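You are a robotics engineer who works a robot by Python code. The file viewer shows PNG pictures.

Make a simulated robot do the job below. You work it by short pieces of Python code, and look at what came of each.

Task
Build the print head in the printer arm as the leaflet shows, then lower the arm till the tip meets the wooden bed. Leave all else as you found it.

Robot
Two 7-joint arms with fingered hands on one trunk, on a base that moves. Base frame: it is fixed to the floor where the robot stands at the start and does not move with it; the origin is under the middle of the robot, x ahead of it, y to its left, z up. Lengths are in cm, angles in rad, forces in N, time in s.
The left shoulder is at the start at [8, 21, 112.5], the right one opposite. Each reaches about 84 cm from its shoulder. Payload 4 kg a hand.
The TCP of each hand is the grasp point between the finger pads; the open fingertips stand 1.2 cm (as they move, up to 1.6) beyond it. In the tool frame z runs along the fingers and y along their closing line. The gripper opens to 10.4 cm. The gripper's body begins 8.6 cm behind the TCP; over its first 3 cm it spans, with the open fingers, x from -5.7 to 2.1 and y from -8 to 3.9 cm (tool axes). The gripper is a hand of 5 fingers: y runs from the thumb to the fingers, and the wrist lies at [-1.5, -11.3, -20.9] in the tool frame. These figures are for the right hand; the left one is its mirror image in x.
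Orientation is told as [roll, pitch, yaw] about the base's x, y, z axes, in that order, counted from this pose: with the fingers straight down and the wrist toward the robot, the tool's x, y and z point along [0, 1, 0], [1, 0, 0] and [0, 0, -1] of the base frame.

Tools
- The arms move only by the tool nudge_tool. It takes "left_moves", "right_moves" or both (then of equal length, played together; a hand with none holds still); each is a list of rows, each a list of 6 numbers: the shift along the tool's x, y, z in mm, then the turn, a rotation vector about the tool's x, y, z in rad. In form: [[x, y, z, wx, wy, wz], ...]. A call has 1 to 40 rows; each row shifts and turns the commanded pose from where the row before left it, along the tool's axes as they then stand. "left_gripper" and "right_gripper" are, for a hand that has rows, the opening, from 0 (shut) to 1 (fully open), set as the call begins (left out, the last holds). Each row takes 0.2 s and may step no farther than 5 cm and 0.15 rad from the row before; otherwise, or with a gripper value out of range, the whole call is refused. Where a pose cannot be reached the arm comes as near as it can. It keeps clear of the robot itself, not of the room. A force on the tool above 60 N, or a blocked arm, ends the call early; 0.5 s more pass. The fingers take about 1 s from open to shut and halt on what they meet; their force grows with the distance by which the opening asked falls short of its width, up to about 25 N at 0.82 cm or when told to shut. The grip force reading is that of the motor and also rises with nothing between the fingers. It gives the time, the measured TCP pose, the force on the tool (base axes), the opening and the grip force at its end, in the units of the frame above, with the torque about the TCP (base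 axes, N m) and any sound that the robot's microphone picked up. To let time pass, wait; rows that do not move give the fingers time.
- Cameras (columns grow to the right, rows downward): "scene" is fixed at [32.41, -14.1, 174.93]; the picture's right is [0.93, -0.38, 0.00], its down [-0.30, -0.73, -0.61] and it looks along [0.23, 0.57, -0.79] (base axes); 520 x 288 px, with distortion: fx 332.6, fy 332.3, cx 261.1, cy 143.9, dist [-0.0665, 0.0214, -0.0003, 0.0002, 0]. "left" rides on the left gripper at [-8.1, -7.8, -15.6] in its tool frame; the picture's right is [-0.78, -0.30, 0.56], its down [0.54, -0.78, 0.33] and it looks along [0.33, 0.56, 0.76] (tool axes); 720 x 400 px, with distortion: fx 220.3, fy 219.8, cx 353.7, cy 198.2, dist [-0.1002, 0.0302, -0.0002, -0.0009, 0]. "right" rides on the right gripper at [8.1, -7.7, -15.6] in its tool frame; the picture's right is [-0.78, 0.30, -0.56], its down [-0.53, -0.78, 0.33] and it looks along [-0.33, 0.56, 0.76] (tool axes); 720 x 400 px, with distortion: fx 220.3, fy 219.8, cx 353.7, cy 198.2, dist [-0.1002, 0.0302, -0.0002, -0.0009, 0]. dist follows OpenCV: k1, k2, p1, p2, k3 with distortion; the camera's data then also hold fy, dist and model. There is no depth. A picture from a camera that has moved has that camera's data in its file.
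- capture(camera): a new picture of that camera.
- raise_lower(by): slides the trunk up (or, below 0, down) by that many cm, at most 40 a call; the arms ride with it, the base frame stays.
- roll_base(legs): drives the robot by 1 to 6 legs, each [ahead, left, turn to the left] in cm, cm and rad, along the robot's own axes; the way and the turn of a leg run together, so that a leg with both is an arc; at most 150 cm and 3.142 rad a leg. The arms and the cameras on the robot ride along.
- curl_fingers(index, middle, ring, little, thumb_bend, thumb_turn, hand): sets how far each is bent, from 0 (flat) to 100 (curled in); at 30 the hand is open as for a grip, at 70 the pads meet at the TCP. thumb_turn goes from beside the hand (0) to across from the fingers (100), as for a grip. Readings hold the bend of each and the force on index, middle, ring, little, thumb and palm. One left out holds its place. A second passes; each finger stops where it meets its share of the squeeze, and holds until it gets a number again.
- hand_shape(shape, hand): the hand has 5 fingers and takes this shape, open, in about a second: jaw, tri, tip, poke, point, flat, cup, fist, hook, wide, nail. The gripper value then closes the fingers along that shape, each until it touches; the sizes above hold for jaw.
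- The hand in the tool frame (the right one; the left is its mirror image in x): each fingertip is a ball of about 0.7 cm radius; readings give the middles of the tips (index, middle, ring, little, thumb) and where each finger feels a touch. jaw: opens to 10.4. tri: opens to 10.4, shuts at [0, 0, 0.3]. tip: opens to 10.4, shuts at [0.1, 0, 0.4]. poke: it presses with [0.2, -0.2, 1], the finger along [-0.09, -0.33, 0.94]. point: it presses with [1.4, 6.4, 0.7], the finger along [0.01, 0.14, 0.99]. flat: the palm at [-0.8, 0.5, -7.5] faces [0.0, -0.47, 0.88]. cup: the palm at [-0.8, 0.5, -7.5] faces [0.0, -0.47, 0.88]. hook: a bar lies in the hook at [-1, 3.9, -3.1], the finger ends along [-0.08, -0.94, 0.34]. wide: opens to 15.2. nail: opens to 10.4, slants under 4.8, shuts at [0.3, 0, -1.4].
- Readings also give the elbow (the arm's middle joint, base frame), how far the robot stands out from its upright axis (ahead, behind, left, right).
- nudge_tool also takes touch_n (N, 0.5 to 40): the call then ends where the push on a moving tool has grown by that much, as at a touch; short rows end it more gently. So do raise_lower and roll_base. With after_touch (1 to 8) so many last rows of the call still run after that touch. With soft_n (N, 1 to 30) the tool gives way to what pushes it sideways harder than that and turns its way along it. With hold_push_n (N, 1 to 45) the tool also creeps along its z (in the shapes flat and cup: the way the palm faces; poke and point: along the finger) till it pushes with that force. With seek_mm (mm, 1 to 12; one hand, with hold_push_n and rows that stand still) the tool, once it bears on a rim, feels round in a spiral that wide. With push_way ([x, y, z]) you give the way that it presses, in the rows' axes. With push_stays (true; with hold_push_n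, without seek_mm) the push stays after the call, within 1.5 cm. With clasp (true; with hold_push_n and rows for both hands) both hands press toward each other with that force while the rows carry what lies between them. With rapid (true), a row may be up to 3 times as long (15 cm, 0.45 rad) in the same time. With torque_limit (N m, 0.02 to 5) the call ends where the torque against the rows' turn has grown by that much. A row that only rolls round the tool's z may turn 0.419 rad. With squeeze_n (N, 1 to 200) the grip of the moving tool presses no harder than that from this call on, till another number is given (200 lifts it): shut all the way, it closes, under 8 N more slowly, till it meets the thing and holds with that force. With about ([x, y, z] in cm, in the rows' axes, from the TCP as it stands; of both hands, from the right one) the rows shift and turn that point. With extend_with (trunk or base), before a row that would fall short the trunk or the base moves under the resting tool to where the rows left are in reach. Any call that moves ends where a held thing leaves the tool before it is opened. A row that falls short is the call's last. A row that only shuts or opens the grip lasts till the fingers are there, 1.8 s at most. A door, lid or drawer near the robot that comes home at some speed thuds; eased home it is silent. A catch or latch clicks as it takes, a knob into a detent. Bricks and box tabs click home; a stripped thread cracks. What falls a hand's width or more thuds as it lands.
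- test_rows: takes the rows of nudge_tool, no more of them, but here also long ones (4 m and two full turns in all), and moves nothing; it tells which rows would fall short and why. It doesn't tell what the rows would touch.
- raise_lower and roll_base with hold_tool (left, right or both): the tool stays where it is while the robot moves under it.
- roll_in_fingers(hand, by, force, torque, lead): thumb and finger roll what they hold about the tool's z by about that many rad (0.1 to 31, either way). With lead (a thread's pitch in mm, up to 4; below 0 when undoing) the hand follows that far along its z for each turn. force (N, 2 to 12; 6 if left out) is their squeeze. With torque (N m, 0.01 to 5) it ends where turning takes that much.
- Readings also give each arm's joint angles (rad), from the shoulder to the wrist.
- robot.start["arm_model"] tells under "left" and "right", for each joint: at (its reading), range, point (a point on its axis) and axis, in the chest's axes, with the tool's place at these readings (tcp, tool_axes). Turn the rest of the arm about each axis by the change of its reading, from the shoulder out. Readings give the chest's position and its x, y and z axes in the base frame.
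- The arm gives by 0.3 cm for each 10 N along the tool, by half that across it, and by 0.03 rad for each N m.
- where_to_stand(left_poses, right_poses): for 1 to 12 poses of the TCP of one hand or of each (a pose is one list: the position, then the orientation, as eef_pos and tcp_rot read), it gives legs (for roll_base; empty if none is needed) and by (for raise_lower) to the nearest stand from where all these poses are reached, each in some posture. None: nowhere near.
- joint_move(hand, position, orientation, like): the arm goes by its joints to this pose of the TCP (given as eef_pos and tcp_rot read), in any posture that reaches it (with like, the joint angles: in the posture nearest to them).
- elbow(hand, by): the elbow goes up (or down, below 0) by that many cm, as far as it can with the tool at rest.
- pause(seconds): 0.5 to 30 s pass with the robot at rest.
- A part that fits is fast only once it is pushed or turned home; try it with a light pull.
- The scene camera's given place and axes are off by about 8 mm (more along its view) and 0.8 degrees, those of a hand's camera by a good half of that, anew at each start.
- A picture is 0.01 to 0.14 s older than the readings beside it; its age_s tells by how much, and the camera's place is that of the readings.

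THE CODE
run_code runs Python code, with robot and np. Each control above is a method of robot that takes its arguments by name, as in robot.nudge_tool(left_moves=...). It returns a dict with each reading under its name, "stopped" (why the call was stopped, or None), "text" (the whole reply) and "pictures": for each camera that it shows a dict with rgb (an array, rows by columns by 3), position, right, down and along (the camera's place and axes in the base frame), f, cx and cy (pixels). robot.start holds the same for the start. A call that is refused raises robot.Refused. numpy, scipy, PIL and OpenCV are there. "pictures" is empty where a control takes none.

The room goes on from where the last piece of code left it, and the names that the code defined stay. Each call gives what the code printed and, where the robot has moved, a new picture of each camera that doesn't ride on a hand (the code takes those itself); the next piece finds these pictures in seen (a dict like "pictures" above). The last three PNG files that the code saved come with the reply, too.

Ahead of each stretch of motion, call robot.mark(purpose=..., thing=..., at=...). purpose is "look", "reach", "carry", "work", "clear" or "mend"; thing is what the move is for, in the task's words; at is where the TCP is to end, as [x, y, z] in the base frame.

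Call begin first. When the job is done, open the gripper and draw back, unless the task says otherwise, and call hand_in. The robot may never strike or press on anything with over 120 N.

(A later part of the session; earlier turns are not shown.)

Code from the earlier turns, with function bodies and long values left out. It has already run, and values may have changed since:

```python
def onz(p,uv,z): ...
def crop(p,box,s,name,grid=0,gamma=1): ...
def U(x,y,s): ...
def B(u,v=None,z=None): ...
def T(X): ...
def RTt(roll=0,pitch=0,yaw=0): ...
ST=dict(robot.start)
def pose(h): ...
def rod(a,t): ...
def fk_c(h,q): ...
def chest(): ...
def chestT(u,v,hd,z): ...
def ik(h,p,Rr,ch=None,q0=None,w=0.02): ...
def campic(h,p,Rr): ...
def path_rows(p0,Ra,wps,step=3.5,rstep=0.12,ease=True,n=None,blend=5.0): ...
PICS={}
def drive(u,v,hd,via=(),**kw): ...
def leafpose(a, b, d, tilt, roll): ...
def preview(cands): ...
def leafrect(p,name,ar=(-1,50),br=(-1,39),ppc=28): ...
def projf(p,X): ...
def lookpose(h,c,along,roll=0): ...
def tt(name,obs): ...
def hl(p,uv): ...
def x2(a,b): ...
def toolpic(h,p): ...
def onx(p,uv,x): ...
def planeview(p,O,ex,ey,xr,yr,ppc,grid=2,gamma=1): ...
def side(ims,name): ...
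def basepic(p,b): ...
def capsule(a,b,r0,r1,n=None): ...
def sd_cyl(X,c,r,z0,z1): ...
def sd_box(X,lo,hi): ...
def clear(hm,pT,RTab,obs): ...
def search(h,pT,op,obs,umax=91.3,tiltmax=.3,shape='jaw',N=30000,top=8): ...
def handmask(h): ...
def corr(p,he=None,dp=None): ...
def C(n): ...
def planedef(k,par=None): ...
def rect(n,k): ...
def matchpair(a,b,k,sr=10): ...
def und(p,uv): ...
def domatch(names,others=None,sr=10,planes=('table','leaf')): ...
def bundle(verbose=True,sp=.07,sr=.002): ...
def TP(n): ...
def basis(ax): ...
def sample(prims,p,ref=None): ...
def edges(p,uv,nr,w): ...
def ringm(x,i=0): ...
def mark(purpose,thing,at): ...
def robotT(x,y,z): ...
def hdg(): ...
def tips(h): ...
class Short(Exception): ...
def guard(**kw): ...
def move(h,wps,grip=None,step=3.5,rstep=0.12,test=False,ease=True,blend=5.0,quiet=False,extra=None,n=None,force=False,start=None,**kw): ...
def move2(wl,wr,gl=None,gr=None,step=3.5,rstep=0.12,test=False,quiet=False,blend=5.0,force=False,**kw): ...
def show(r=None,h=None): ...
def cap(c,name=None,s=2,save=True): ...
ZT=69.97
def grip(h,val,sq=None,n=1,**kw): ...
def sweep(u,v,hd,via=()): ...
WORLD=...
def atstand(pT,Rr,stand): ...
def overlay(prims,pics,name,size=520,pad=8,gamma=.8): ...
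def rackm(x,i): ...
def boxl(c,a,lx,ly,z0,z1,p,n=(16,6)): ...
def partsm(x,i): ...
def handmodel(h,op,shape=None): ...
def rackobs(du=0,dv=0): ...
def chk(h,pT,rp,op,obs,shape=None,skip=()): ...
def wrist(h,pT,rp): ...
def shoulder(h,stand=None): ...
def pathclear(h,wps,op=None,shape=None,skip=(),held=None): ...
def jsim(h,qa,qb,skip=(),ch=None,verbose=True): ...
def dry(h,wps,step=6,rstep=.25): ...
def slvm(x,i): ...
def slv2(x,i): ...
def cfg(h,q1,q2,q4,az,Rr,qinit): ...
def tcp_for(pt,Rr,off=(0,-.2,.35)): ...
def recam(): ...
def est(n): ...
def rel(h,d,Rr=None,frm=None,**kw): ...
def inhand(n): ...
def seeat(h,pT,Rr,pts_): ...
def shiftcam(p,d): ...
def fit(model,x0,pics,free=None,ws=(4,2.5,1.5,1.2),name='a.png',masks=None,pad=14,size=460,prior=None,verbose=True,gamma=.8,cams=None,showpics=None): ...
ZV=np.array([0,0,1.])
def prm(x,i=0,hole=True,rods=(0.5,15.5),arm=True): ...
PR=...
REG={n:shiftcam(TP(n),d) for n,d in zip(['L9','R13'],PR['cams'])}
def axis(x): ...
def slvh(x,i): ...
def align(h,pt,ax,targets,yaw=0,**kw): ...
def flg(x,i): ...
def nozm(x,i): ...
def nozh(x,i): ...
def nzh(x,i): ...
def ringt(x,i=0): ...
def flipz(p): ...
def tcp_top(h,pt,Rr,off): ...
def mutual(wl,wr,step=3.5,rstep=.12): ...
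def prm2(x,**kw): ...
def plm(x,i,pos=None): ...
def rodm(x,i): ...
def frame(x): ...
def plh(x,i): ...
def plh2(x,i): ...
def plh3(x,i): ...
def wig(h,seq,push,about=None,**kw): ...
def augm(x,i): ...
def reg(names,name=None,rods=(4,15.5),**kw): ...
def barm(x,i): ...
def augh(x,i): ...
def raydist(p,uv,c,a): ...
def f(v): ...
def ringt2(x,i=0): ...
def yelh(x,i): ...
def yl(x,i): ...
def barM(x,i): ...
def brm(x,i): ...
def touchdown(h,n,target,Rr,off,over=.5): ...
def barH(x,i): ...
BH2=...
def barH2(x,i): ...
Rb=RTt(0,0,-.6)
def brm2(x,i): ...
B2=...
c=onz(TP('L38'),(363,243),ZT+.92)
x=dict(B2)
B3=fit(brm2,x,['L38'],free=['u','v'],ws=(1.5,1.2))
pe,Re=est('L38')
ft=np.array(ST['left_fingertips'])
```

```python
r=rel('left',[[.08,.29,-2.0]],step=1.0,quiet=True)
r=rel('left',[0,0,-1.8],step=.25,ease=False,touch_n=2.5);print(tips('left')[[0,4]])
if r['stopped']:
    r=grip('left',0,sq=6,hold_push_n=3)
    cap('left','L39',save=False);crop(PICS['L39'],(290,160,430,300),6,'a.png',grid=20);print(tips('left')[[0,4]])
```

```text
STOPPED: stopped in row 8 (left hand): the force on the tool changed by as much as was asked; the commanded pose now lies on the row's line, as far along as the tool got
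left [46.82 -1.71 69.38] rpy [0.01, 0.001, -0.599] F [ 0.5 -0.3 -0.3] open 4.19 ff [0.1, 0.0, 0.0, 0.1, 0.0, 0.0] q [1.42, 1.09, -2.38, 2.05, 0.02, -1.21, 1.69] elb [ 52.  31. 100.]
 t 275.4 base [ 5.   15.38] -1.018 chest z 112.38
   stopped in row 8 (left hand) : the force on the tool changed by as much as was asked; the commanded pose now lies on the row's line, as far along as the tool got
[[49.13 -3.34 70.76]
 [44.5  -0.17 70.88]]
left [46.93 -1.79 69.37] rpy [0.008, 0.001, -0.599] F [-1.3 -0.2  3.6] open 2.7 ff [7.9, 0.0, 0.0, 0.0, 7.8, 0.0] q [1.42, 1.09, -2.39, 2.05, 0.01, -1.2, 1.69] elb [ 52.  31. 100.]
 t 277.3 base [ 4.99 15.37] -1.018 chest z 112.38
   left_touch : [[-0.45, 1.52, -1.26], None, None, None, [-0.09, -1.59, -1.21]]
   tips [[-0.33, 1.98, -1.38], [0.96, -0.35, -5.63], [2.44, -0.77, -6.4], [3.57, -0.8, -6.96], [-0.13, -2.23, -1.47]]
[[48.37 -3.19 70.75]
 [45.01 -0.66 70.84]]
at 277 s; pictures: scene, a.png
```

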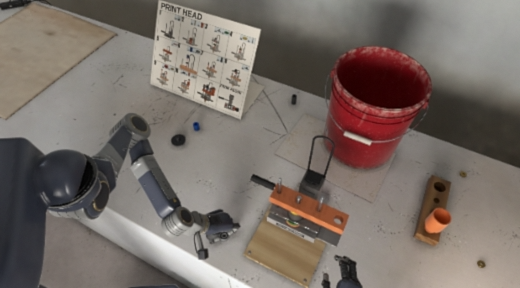

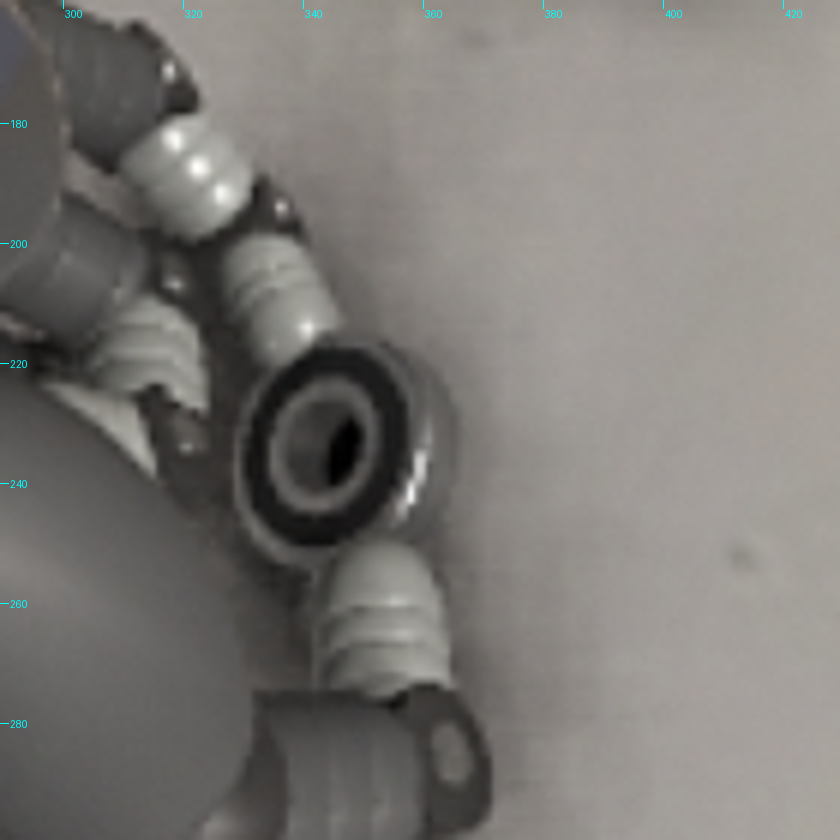

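```python
mark('carry','bearing',(57.2,-21.3,93.8))
offB=np.array([-.26,-.03,-.6])
tg=tcp_for((57.1,-21.42,97.6),Rb,offB);print(tg)
p0=T(pose('left')[0])
wps=[(p0+[0,0,8],Rb),((45.5,-8,92),Rb),((49,-19,101),Rb),(tg+[0,0,1.6],Rb),(tg,Rb)]
c=pathclear('left',wps,op=2.8,shape='nail',skip=('bear','table'))
r=rel('left',[0,0,2.4],step=.8,ease=False)
if not r['stopped'] and 2.3<ST['left_opening']<3.1 and c>.5:
    r=move('left',wps,step=3)
cap('left','L40',save=False);cap('right','R53',save=False)
side([crop(PICS['R53'],(170,40,320,190),5,'/tmp/x.jpg',gamma=.8,grid=20),crop(PICS['L40'],(280,160,430,310),5,'/tmp/x.jpg',gamma=.8,grid=20)],'a.png')
```

```text
[ 57.27 -21.22  97.  ]
clearance (cm, at share of path): {'rodL': (1.1, 0.88), 'shaft': (0.8, 1.0), 'rodR': (2.4, 0.9), 'bar': (1.6, 1.0)}
left [46.95 -1.73 71.61] rpy [0.012, 0.001, -0.599] F [ 0.6  0.7 -0.7] open 2.65 ff [5.8, 0.1, 0.0, 0.1, 5.8, 0.0] q [1.42, 1.13, -2.34, 2.11, 0.07, -1.24, 1.66] elb [ 52.  31. 101.]
 t 278.6 base [ 5.   15.38] -1.018 chest z 112.38
   left_touch : [[-0.28, 1.57, -1.43], None, None, None, [-0.11, -1.67, -1.36]]
left [ 57.27 -21.02  97.02] rpy [-0.008, -0.002, -0.597] F [ 0.   1.3 -0.5] open 2.59 ff [5.9, 0.1, 0.1, 0.0, 5.9, 0.1] q [0.82, 1.53, -1.33, 1.61, 0.94, -1.54, 1.14] elb [ 57.  15. 111.]
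 t 282.6 base [ 5.   15.38] -1.018 chest z 112.72
   left_touch : [[-0.25, 1.59, -1.41], None, None, None, [-0.15, -1.51, -1.16]]
at 283 s; pictures: scene, a.png
```

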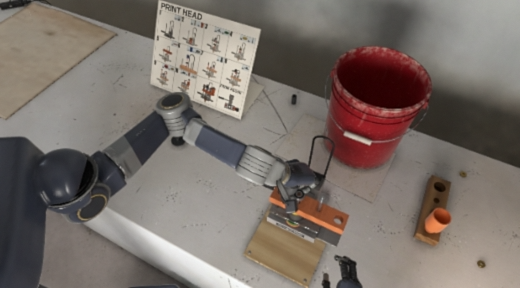

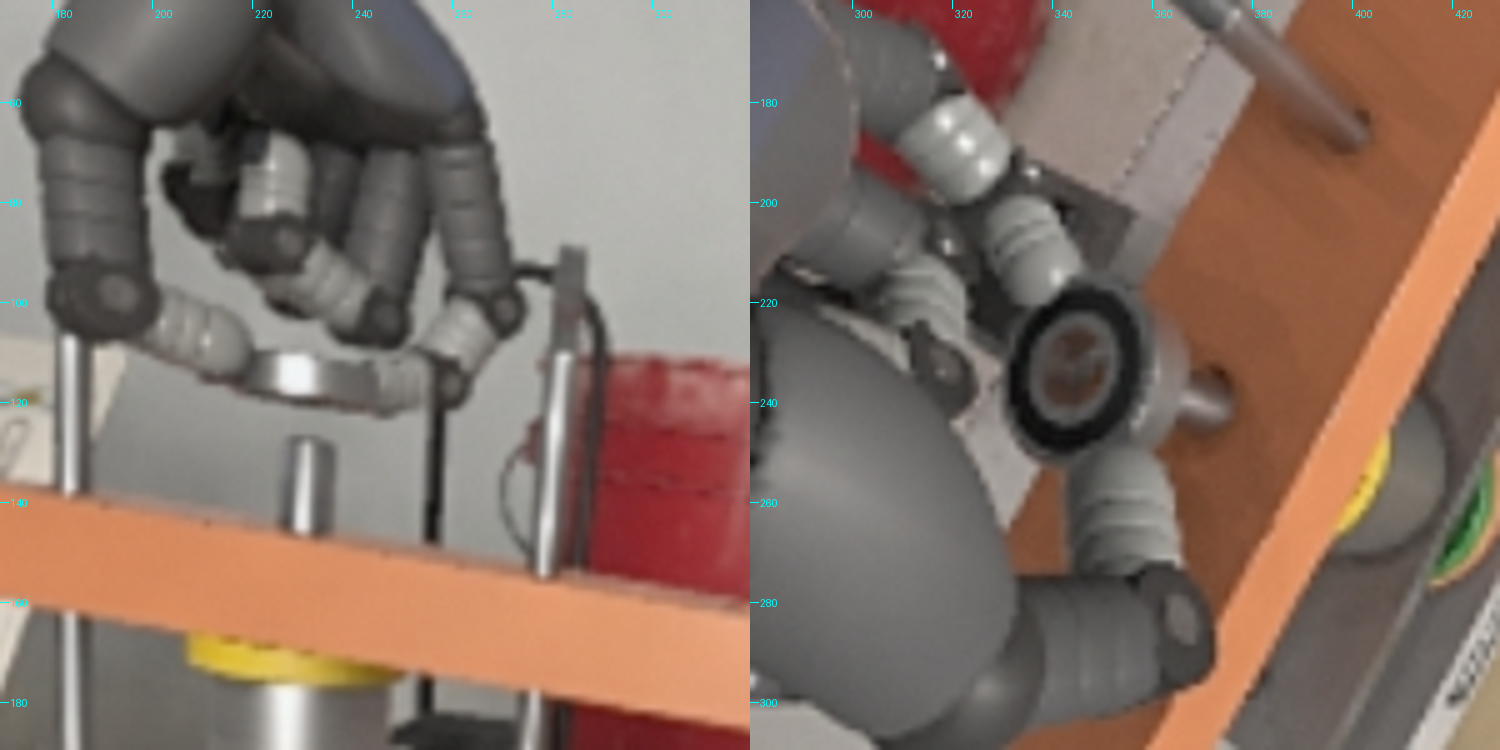

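```python
print(PR)
reg(['L40','R53'],name='b.png')
def bh(x,i):
    z=axis(x);c=np.array([x['u'],x['v'],x['z']]);c1=c+z*.92
    if i==0: return [('circ',c1,1.32,'full',z),('circ',c1,.92,'full',z),('circ',c1,.6,'full',z),('circ',c,x['r'],(-1.0,.6),z)]
    return [('circ',c1,x['r'],(-.9,1.1),z),('circ',c,x['r'],(-.9,1.1),z)]
x=dict(u=57.1,v=-21.3,z=97.6,tx=0,ty=0,r=1.56)
pp=[REG['L40'],REG['R53']]
c=onz(pp[0],(344,233),98.5);print(c);x.update(u=c[0],v=c[1])
BHd=fit(bh,x,pp,free=['u','v','z','tx','ty'],ws=(3,2,1.5,1.2),prior=dict(tx=.05,ty=.05),name='a.png',size=700)
```

```text
{'u': 57.089197648490455, 'v': -21.443019404798047, 'z': 83.6246699367612, 'a': 0.0018507166101144426, 'rh': 2.0361035081965473, 'd': 5.808922841081774, 'rr': 0.3935532698929551, 'w': 3.3499022856621123, 'l': 7.597447923644166, 't': 3.0367264634915347, 'bz': 71.06165082376897, 'bu0': -12.87949537920638, 'bu1': 9.008188588302794, 'bv': 10.935454756566275, 'so': 1.4463149878274018, 'sr': 0.47611619911687303, 'cams': array([[ 0.05,  0.08,  0.03,  0.  , -0.  ,  0.  ],
       [-0.02, -0.05,  0.01,  0.  ,  0.  ,  0.  ],
       [ 0.  ,  0.01,  0.02,  0.  , -0.  , -0.  ],
       [-0.01, -0.03,  0.  , -0.  ,  0.  , -0.  ],
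       [-0.01,  0.01, -0.02,  0.  ,  0.  , -0.  ],
       [-0.  , -0.01, -0.03,  0.  ,  0.  , -0.  ]])}
 | med 0.20 px
  cam offsets [[0.03, -0.0, 0.09, 1.46, 0.08, -0.26], [-0.09, 0.01, -0.03, -1.67, 0.95, 1.37]]
[ 56.9  -21.35  98.5 ]
u 56.97±0.01, v -21.35±0.01, z 97.44±0.02, tx 0.038±0.011, ty 0.026±0.013 | med 0.21 px
at 283 s; pictures: b.png, a.png
```

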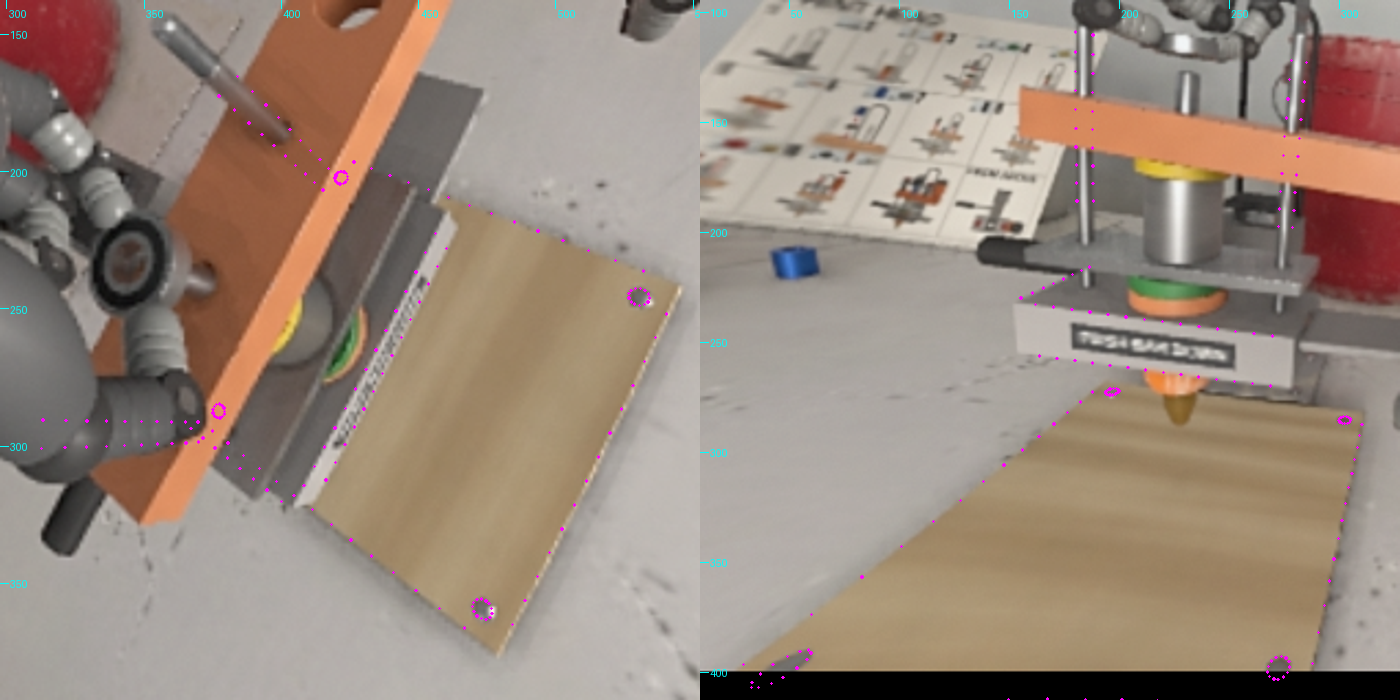

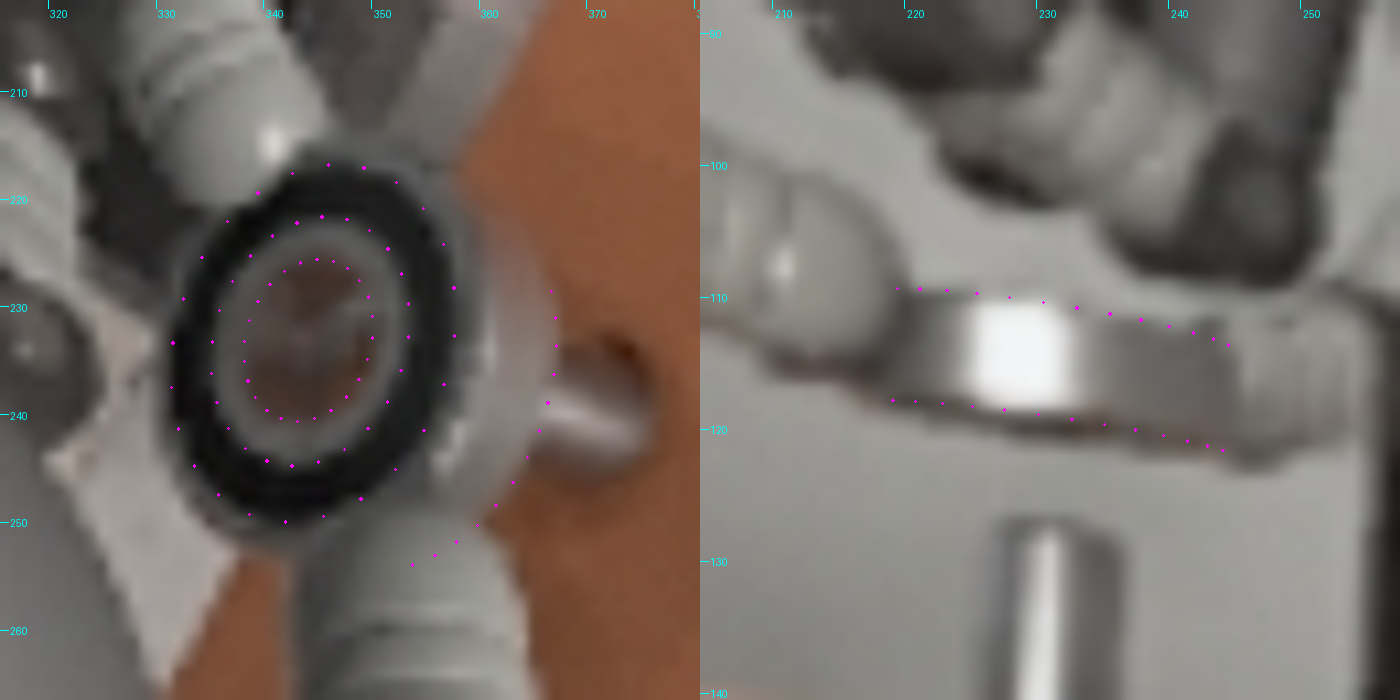

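```python
def shm(x,i):
    c0=np.array([x['u'],x['v'],94.3]);c1=np.array([x['u']+x['du'],x['v']+x['dv'],x['z']])
    if i==0: return [('circ',c0,.63,'near'),('side',c0,c0+(c1-c0)*.45,x['r'])]
    return [('side',c0+ZV*.2,c1,x['r']),('circ',c1,x['r'],(-.8,.8))]
x=dict(u=57.1,v=-21.45,du=0,dv=0,z=96.5,r=.57)
SH=fit(shm,x,pp,ws=(2.5,1.5,1.2),prior=dict(du=.05,dv=.05),name='a.png',size=600)
x=dict(BH2);x.update(z=91.85,v=-21.44,ty=-.03,a=0,t=2.42)
def barH3(x,i):
    f,e,z=frame(x);c=np.array([x['u'],x['v'],x['z']]);A=lambda a,b,k:c+a*x['ly']*f+b*e+k*x['t']*z;L,Rr=x['e1'],-x['e2']
    if i==0: return [('line',A(-1,L,0),A(-1,-11,0)),('line',A(-1,2,1),A(-1,-11,1)),('line',A(1,-2,1),A(1,-11,1))]
    return [('line',A(-1,L,0),A(-1,Rr,0)),('line',A(-1,L,1),A(-1,Rr,1)),('line',A(-1,L,0),A(-1,L,1),5),('line',A(-1,Rr,0),A(-1,Rr,1),5)]
BH4=fit(barH3,x,pp,free=['u','v','z','a','tx','ty','t'],ws=(3,1.5,1.2),masks='hand',name='b.png',size=700)
```

```text
u 57.09±0.02, v -21.60±0.01, du -0.01±0.04, dv 0.03±0.03, z 96.62±0.02, r 0.42±0.01 | med 0.19 px
u 57.06±0.02, v -21.44±0.02, z 91.91±0.02, a 0.009±0.003, tx 0.021±0.006, ty -0.040±0.002, t 2.50±0.02 | med 0.13 px
at 283 s; pictures: a.png, b.png
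```

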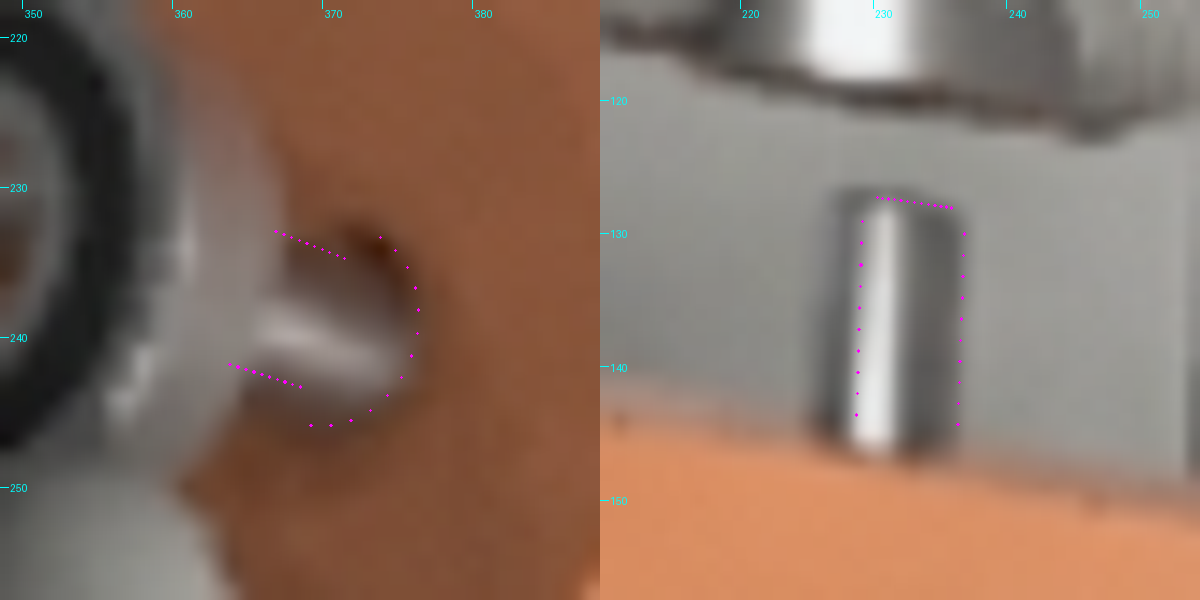

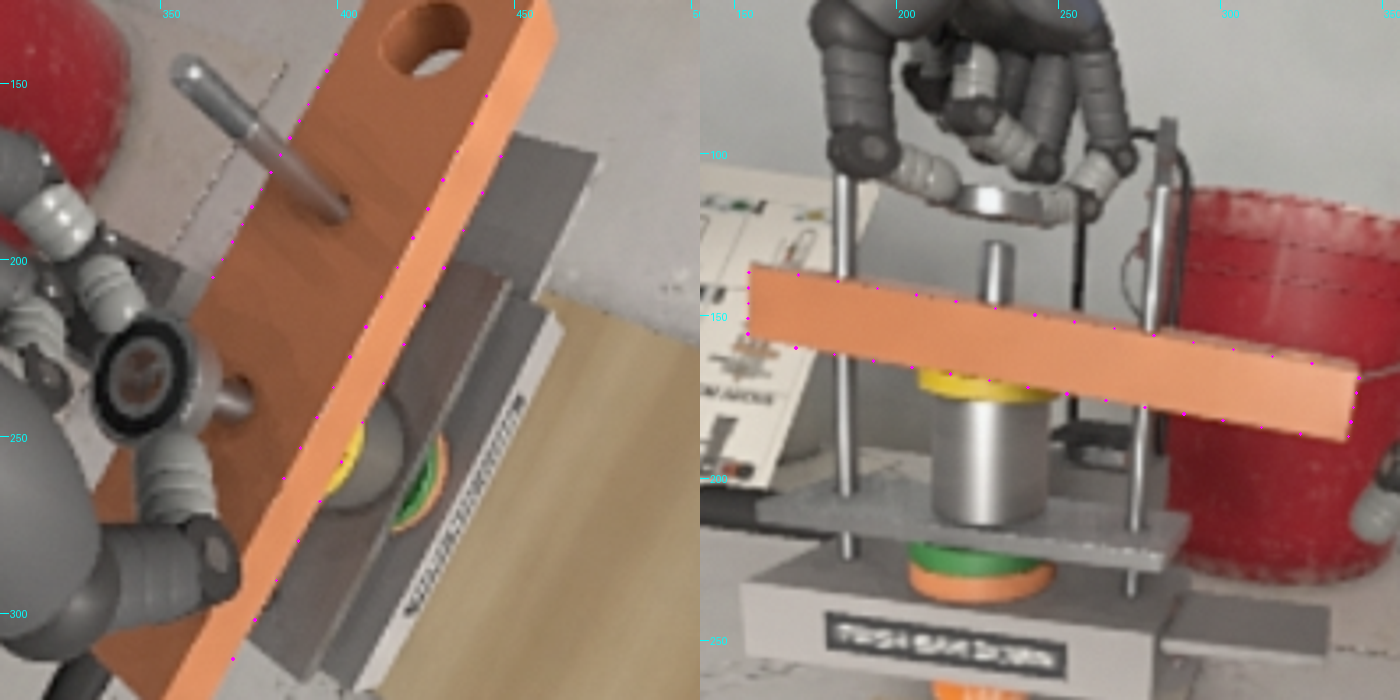

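```python
r=align('left',[56.97,-21.35,97.44],[.02,.018,1],[[57.09,-21.46,97.0],[57.09,-21.46,94.3]],step=.35,touch_n=2,ease=False)
cap('left','L41',save=False);cap('right','R54',save=False)
side([crop(PICS['R54'],(170,60,320,210),5,'/tmp/x.jpg',gamma=.8,grid=20),crop(PICS['L41'],(280,160,430,310),5,'/tmp/x.jpg',gamma=.8,grid=20)],'a.png')
```

```text
left [ 57.33 -21.3   93.85] rpy [0.019, -0.006, -0.601] F [-0.2 -0.7  0.6] open 2.54 ff [6.6, 0.1, 0.1, 0.0, 6.2, 0.1] q [0.81, 1.47, -1.39, 1.61, 0.87, -1.51, 1.16] elb [ 57.  15. 109.]
 t 285.0 base [ 5.   15.38] -1.018 chest z 112.71
   left_touch : [[-0.26, 1.56, -1.38], None, None, None, [-0.09, -1.62, -1.12]]
at 285 s; pictures: scene, a.png
```

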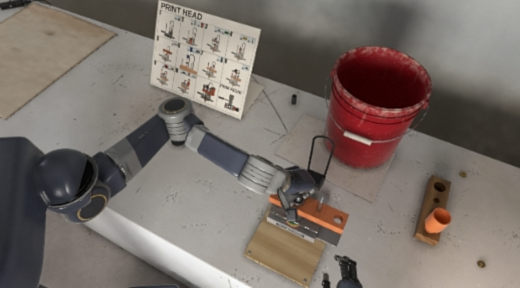

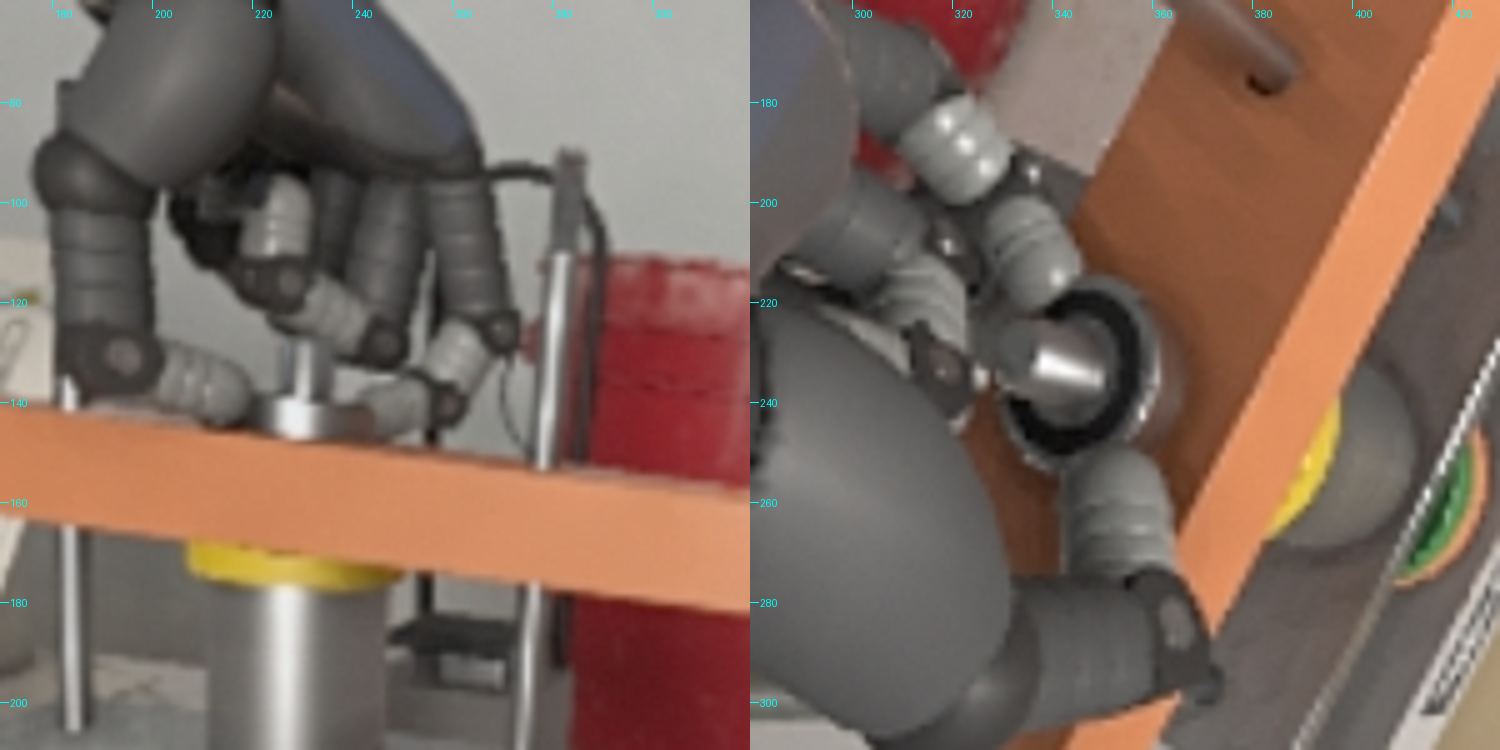

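```python
mark('clear','bearing',(57.3,-21.3,104))
r=rel('left',[[0,0,.05]],grip=.40,n=3,quiet=True);print(ST['left_opening'])
del WORLD['bear'];WORLD['brg']=('c',(57.09,-21.45),1.56,94.3,95.25)
Rc1=RTt(0,0,-.2)
wps=[((57.3,-21.3,104.5),Rb),((62,-5,106),Rb),((79,26,92),Rc1),((81.5,31.5,76.5),Rc1)]
c=pathclear('left',wps,op=4.2,shape='nail',skip=('bar','brg','shaft'))
print(dry('left',wps))
if c>0.3:
    mark('reach','blue coupler',(81.5,31.5,71))
    r=move('left',wps)
    cap('left','L42');cap('right','R55',save=False)
    crop(PICS['R55'],(130,60,380,300),3,'a.png',gamma=.8)
```

```text
4.16
clearance (cm, at share of path): {'rodL': (1.7, 0.01), 'rodR': (2.5, 0.01), 'barrel': (2.2, 0.01), 'yel': (2.0, 0.01)}
(14, 'every row is in reach')
left [81.65 31.46 76.47] rpy [-0.002, -0.004, -0.203] F [-0.7 -0.5  1. ] open 4.15 ff [0.0, 0.1, 0.0, 0.0, 0.0, 0.0] q [1.62, 0.73, -0.44, 1.13, 0.55, -1.2, -0.42] elb [42. 30. 89.]
 t 292.3 base [ 4.99 15.37] -1.018 chest z 112.41
at 292 s; pictures: scene, L42.png, a.png
```

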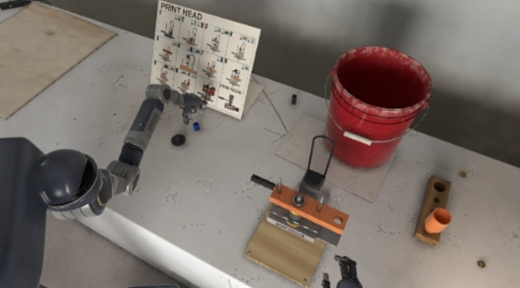

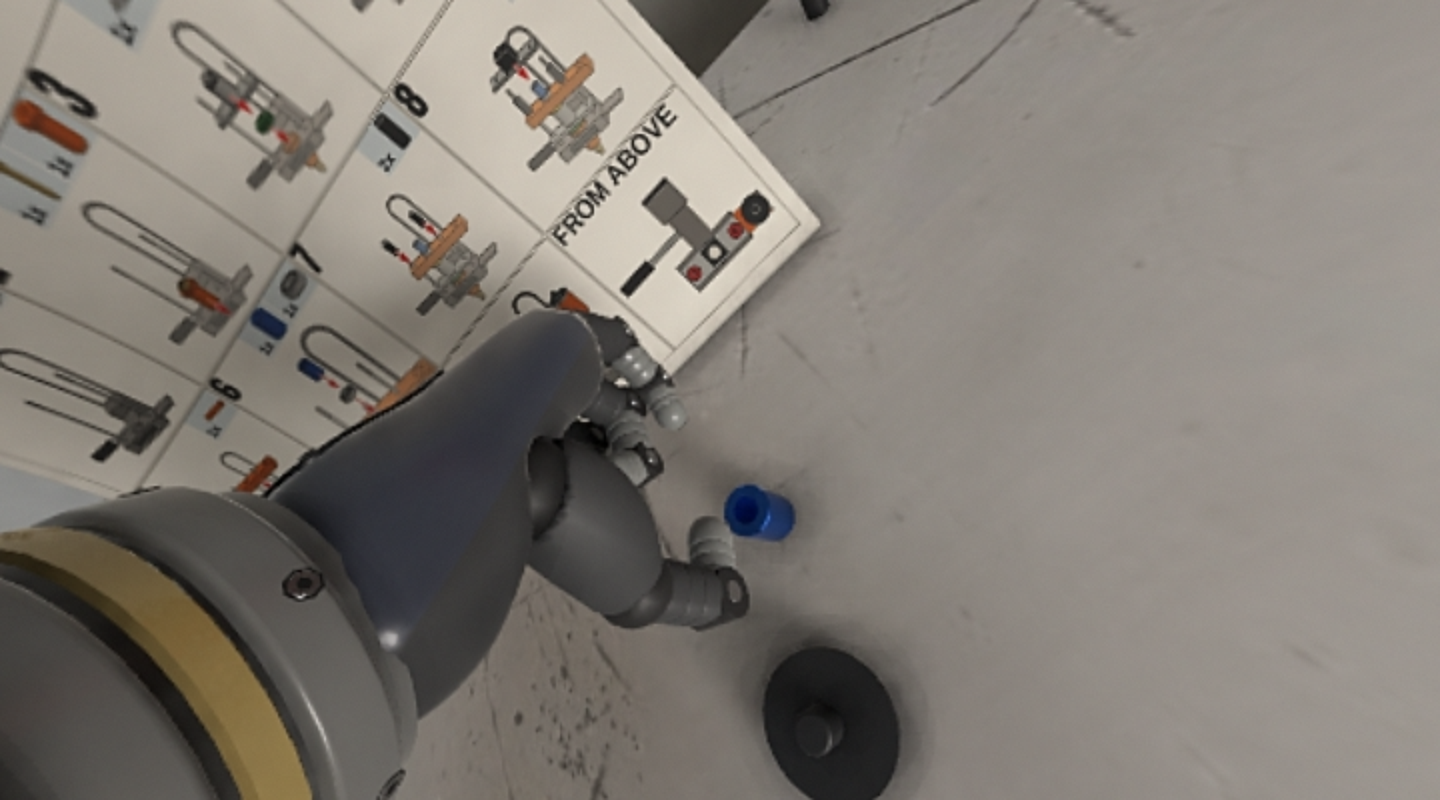

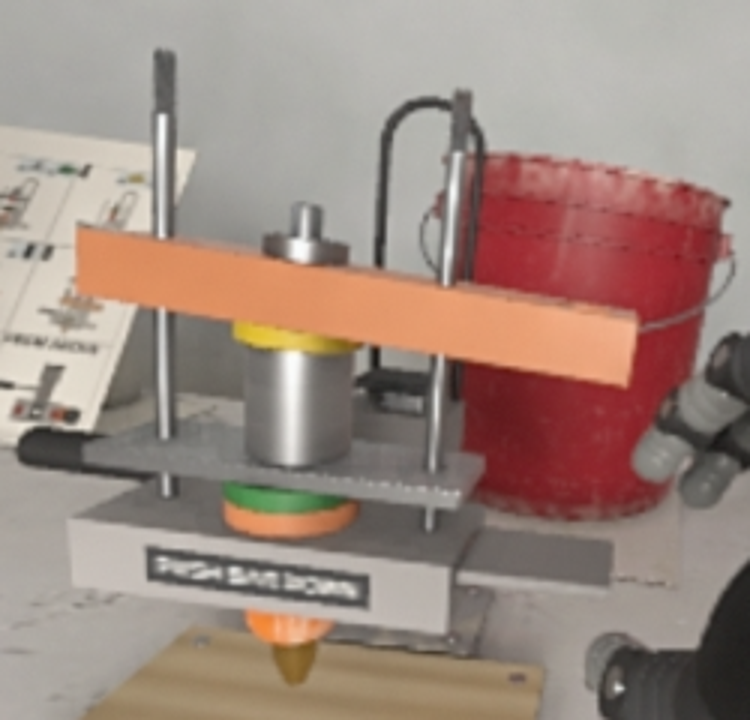

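```python
c=onz(TP('L42'),U(747,510,2),ZT+3);print(c)
x=dict(u=c[0],v=c[1],h=3,r=1.15,ri=.6)
CP=fit(ringm,x,['L42'],ws=(3,2,1.5,1.2),masks='hand',name='a.png',size=700,gamma=.6)
crop(PICS['L42'],(370,310,470,400),8,'b.png',gamma=.5,grid=20)
print(est('L42')[0])
```

```text
[80.74 31.86 72.97]
u 80.80±0.03, v 31.91±0.05, h 3.00±2.40, r 1.17±0.03, ri 0.60±2.40 | med 0.12 px
[81.7  31.46 76.35]
at 292 s; pictures: a.png, b.png
```

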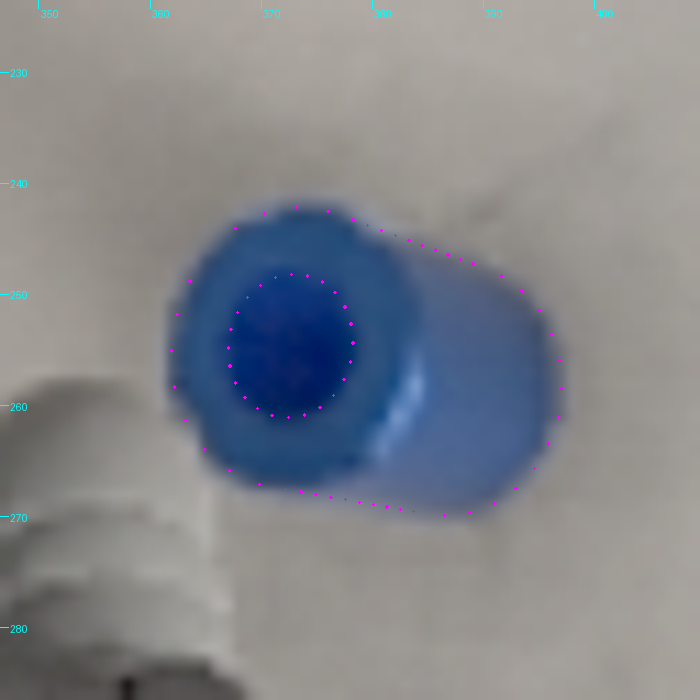

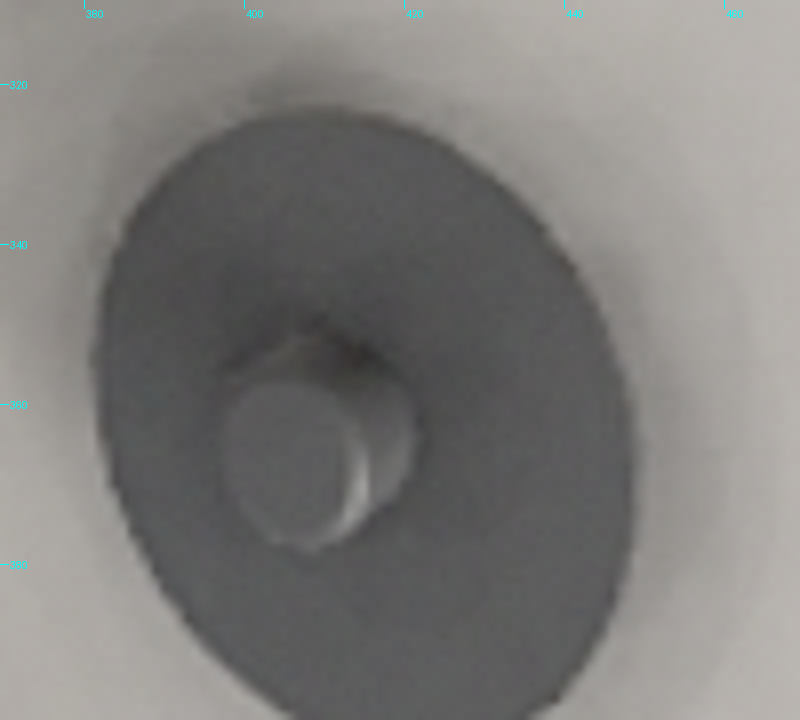

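```python
CP=fit(ringm,CP,['L42'],ws=(1.5,1.2))
pe,_=est('L42');offN=np.array([-.2,-.08,-1.42])
d=tcp_for((CP['u'],CP['v'],72.3),Rc1,offN)-pe;print(d)
r=rel('left',[[d[0],d[1],d[2]+2.8],d],step=1.2,grip=.37)
cap('left','L43',save=False)
x=fit(ringm,CP,['L43'],free=['u','v'],ws=(2.5,1.5,1.2),name='a.png',size=700,gamma=.7,pad=25)
pe,Re=est('L43');ft=np.array(ST['left_fingertips']);print(ft[[0,4]],T(B(pe)+Re@ft[[0,4]].mean(0)))
```

```text
u 80.80±0.02, v 31.90±0.02, h 3.03±0.06, r 1.17±0.01, ri 0.61±0.01 | med 0.17 px
[-0.79  0.62 -5.47]
left [81.09 32.14 71.01] rpy [-0.002, -0.004, -0.203] F [ 0.7 -0.2 -0.5] open 3.85 ff [0.0, 0.1, 0.1, 0.0, 0.1, 0.0] q [1.63, 0.66, -0.43, 1.03, 0.56, -1.07, -0.51] elb [41. 29. 88.]
 t 294.0 base [ 5.   15.38] -1.018 chest z 112.41
u 80.73±0.01, v 31.84±0.01 | med 0.22 px
[[-0.07  2.75 -1.34]
 [-0.09 -2.73 -1.5 ]] [81.06 32.04 72.37]
at 294 s; pictures: scene, a.png
```

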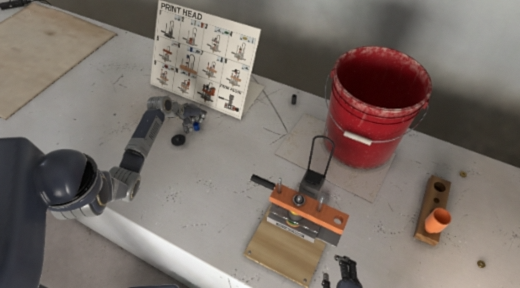

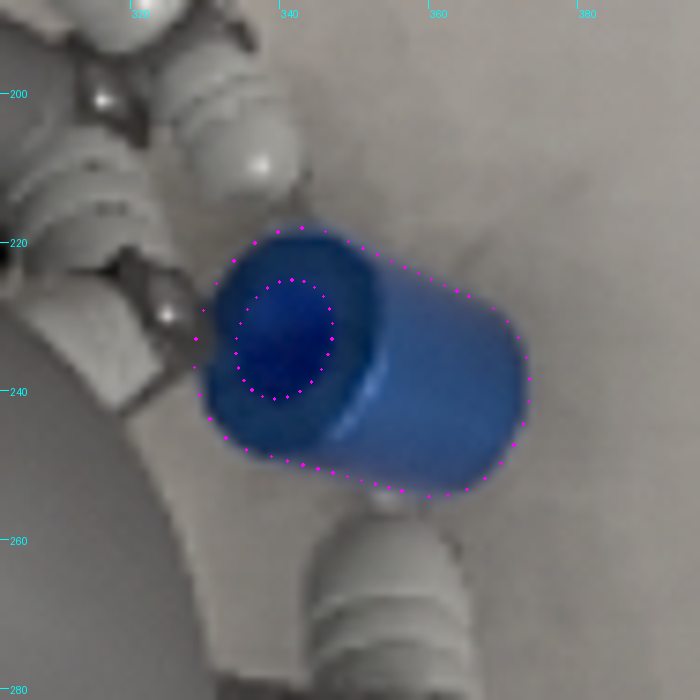

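```python
r=rel('left',[-.24,-.10,0],n=1,quiet=True)
r=grip('left',0,sq=7)
ok=1.8<ST['left_opening']<2.6
cap('left','L44',save=False)
if ok:
    mark('carry','blue coupler',(57.3,-21.3,96.3))
    pe,Re=est('L44');x=fit(ringm,x,['L44'],free=['u','v'],ws=(2.5,1.5,1.2))
    offC=Re.T@(B(x['u'],x['v'],ZT)-B(pe));print('bottom in tool',offC)
    tg=tcp_for((57.09,-21.45,97.5),Rb,offC);print(tg)
    p0=T(pose('left')[0])
    wps=[(p0+[0,0,8],Rc1),((70,15,100),Rc1),((58.5,-9,106.5),Rb),(tg+[0,0,7.5],Rb),(tg,Rb)]
    c=pathclear('left',wps,op=2.4,shape='nail',skip=('blue','table'),held=np.array([np.r_[offC+[0,0,-.8],1.3,0]]))
    print(dry('left',wps))
    r=rel('left',[0,0,1.6],step=.8,ease=False,quiet=True)
    cap('left','L45',save=False)
    side([crop(PICS[n],(300,180,400,280),7,'/tmp/x.jpg',gamma=.7,grid=20) for n in('L44','L45')],'a.png');show(r,'left')
```

```text
left [80.74 32.05 70.95] rpy [-0.002, -0.004, -0.201] F [ 0.2 -0.3 -0.4] open 2.03 ff [4.5, 0.0, 0.0, 0.0, 4.6, 0.0] q [1.63, 0.65, -0.43, 1.05, 0.56, -1.07, -0.51] elb [41. 29. 88.]
 t 295.8 base [ 4.99 15.37] -1.018 chest z 112.41
   left_mean force : [0.0, 0.01, 0.19]
   left_touch : [[-0.38, 1.09, -1.37], None, None, None, [-0.03, -1.39, -1.17]]
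   right_mean force : [0.19, -0.03, 0.02]
   tips [[-0.32, 1.64, -1.37], [0.91, -0.34, -4.93], [2.55, -0.8, -5.72], [3.58, -0.8, -6.34], [-0.32, -1.95, -1.49]]
u 80.48±0.01, v 31.82±0.01 | med 0.24 px
bottom in tool [-0.21 -0.24  1.  ]
[ 57.41 -21.41  98.5 ]
clearance (cm, at share of path): {'shaft': (0.4, 1.0), 'rodL': (2.3, 1.0), 'brg': (1.7, 1.0)}
(15, 'every row is in reach')
left [80.62 31.99 72.63] rpy [-0.001, -0.005, -0.201] F [ 0.3 -0.4 -0.4] open 1.84 ff [7.2, 0.0, 0.0, 0.0, 7.3, 0.0] q [1.64, 0.66, -0.42, 1.09, 0.55, -1.12, -0.49] elb [41. 29. 88.]
 t 296.7 base [ 4.99 15.37] -1.018 chest z 112.41
   left_touch : [[-0.34, 1.14, -1.25], None, None, None, [-0.09, -1.35, -1.26]]
at 297 s; pictures: scene, a.png
```

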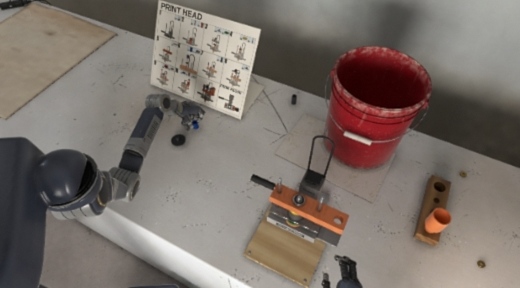

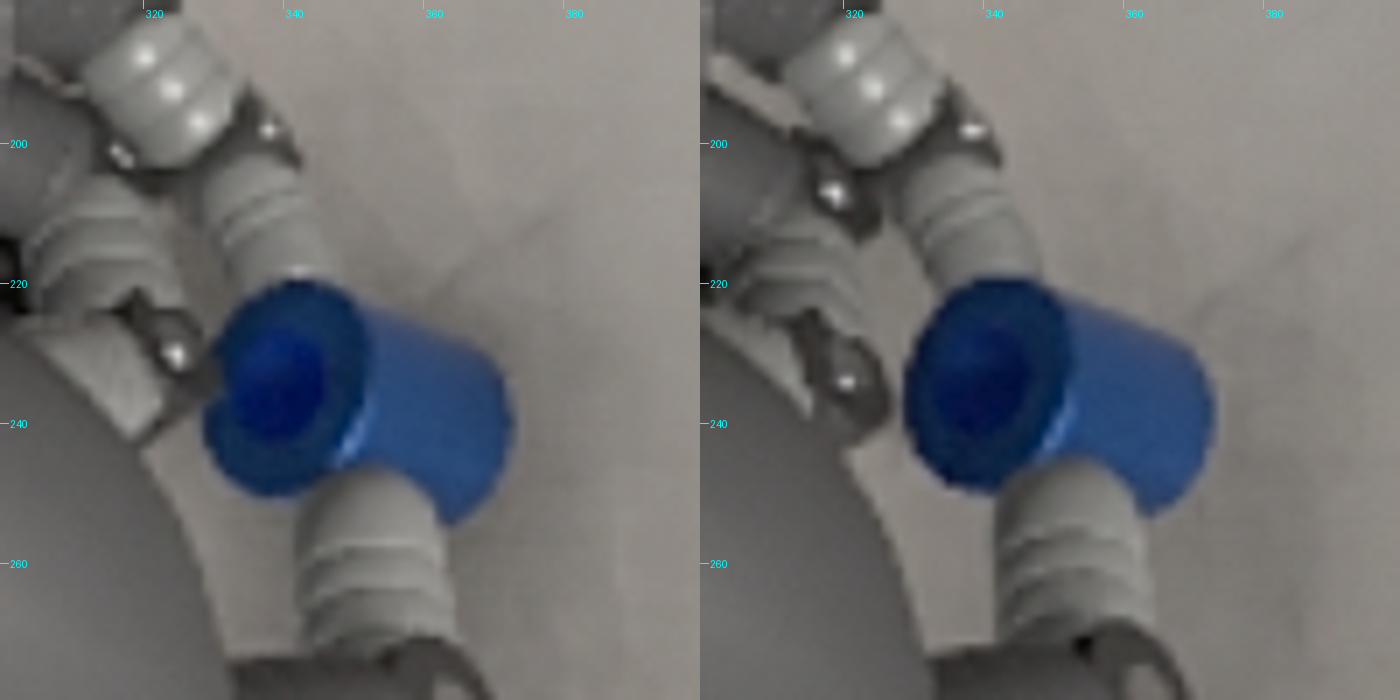

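```python
r=move('left',wps,step=3.2)
cap('left','L46',save=False);cap('right','R56',save=False)
reg(['L46','R56'])
def cyl(x,i):
    z=axis(x);c=np.array([x['u'],x['v'],x['z']]);c1=c+z*x['h']
    if i==0: return [('circ',c1,x['r'],'far',z),('circ',c1,x['ri'],'full',z),('circ',c,x['r'],'near',z),('side',c,c1,x['r'])]
    return [('circ',c1,x['r'],'near',z),('circ',c,x['r'],'near',z),('side',c,c+z*x['h']*.55,x['r'])]
pe,Re=est('L46');c=T(B(pe)+Re@offC);print(c)
x=dict(u=c[0],v=c[1],z=c[2],tx=0,ty=0,h=3.03,r=1.17,ri=.61)
CH=fit(cyl,x,[REG['L46'],REG['R56']],free=['u','v','z','tx','ty'],ws=(3,2,1.5,1.2),prior=dict(tx=.05,ty=.05),name='a.png',size=700,pad=16)
```

```text
left [ 57.36 -21.46  98.44] rpy [-0.005, 0.002, -0.597] F [-0.1 -0.1  0.7] open 1.82 ff [6.8, 0.0, 0.0, 0.0, 7.0, 0.0] q [0.8, 1.55, -1.28, 1.58, 0.96, -1.58, 1.11] elb [ 57.  14. 111.]
 t 302.7 base [ 4.99 15.37] -1.018 chest z 112.23
   left_touch : [[-0.3, 1.18, -1.27], None, None, None, [-0.07, -1.23, -1.22]]
 | med 0.23 px
  cam offsets [[0.03, 0.02, 0.05, 1.66, -0.81, -0.25], [-0.1, 0.02, -0.01, -1.61, 0.99, 1.14]]
[ 57.04 -21.51  97.37]
u 57.16±0.02, v -21.49±0.02, z 97.25±0.02, tx 0.017±0.010, ty 0.012±0.007 | med 0.24 px
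at 303 s; pictures: scene, a.png
```

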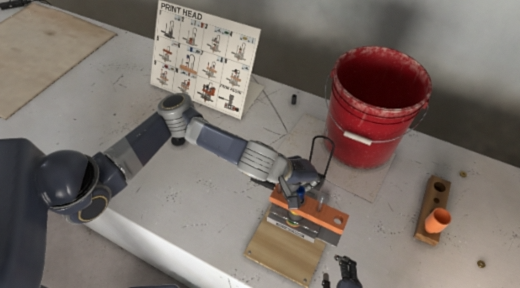

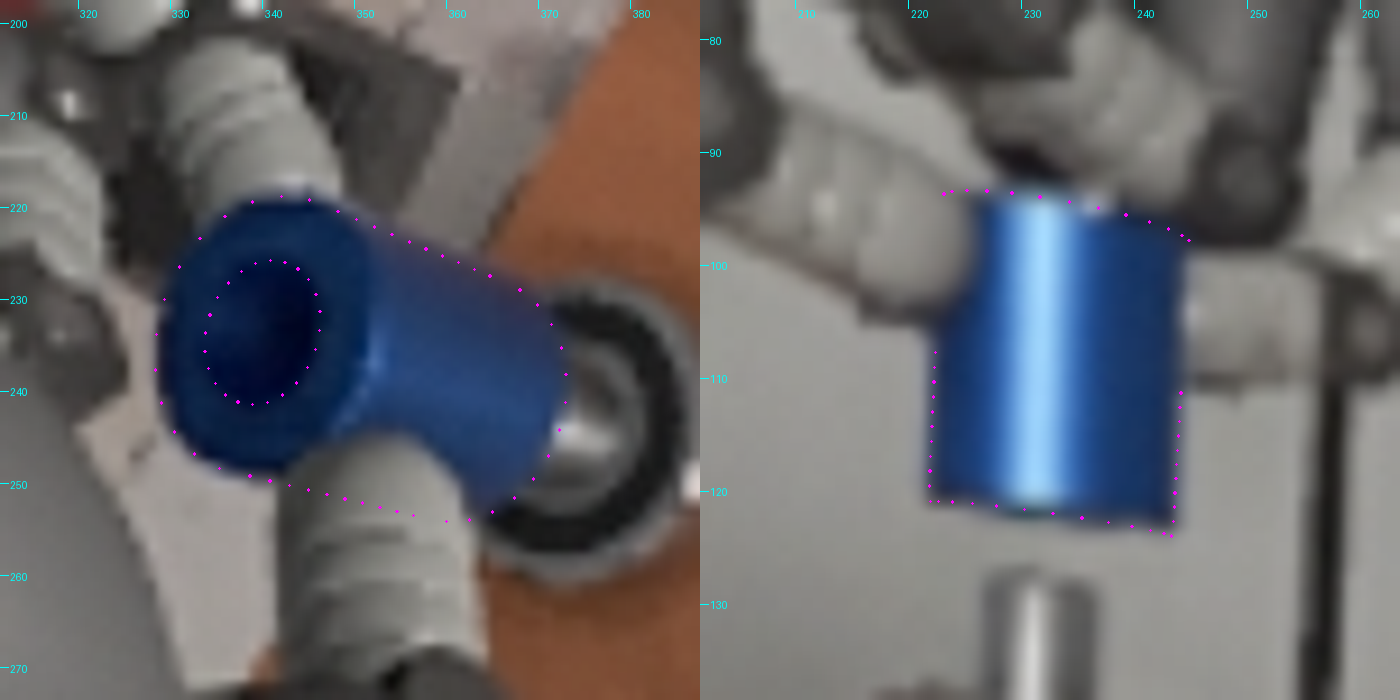

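```python
r=align('left',[57.16,-21.49,97.25],[.01,.008,1],[[57.10,-21.46,96.9],[57.10,-21.46,95.0]],step=.35,touch_n=2.5,ease=False)
cap('left','L47',save=False);cap('right','R57',save=False)
side([crop(PICS['R57'],(170,60,320,210),5,'/tmp/x.jpg',gamma=.8,grid=20),crop(PICS['L47'],(280,160,430,310),5,'/tmp/x.jpg',gamma=.8,grid=20)],'a.png')
```

```text
left [ 57.34 -21.35  96.44] rpy [0.007, -0.003, -0.605] F [-0.1  0.1  1.4] open 1.82 ff [7.3, 0.0, 0.0, 0.0, 7.3, 0.0] q [0.8, 1.51, -1.32, 1.6, 0.91, -1.56, 1.12] elb [ 57.  14. 110.]
 t 304.6 base [ 4.99 15.37] -1.018 chest z 112.23
   left_touch : [[-0.3, 1.15, -1.18], None, None, None, [-0.16, -1.33, -1.18]]
at 305 s; pictures: scene, a.png
```

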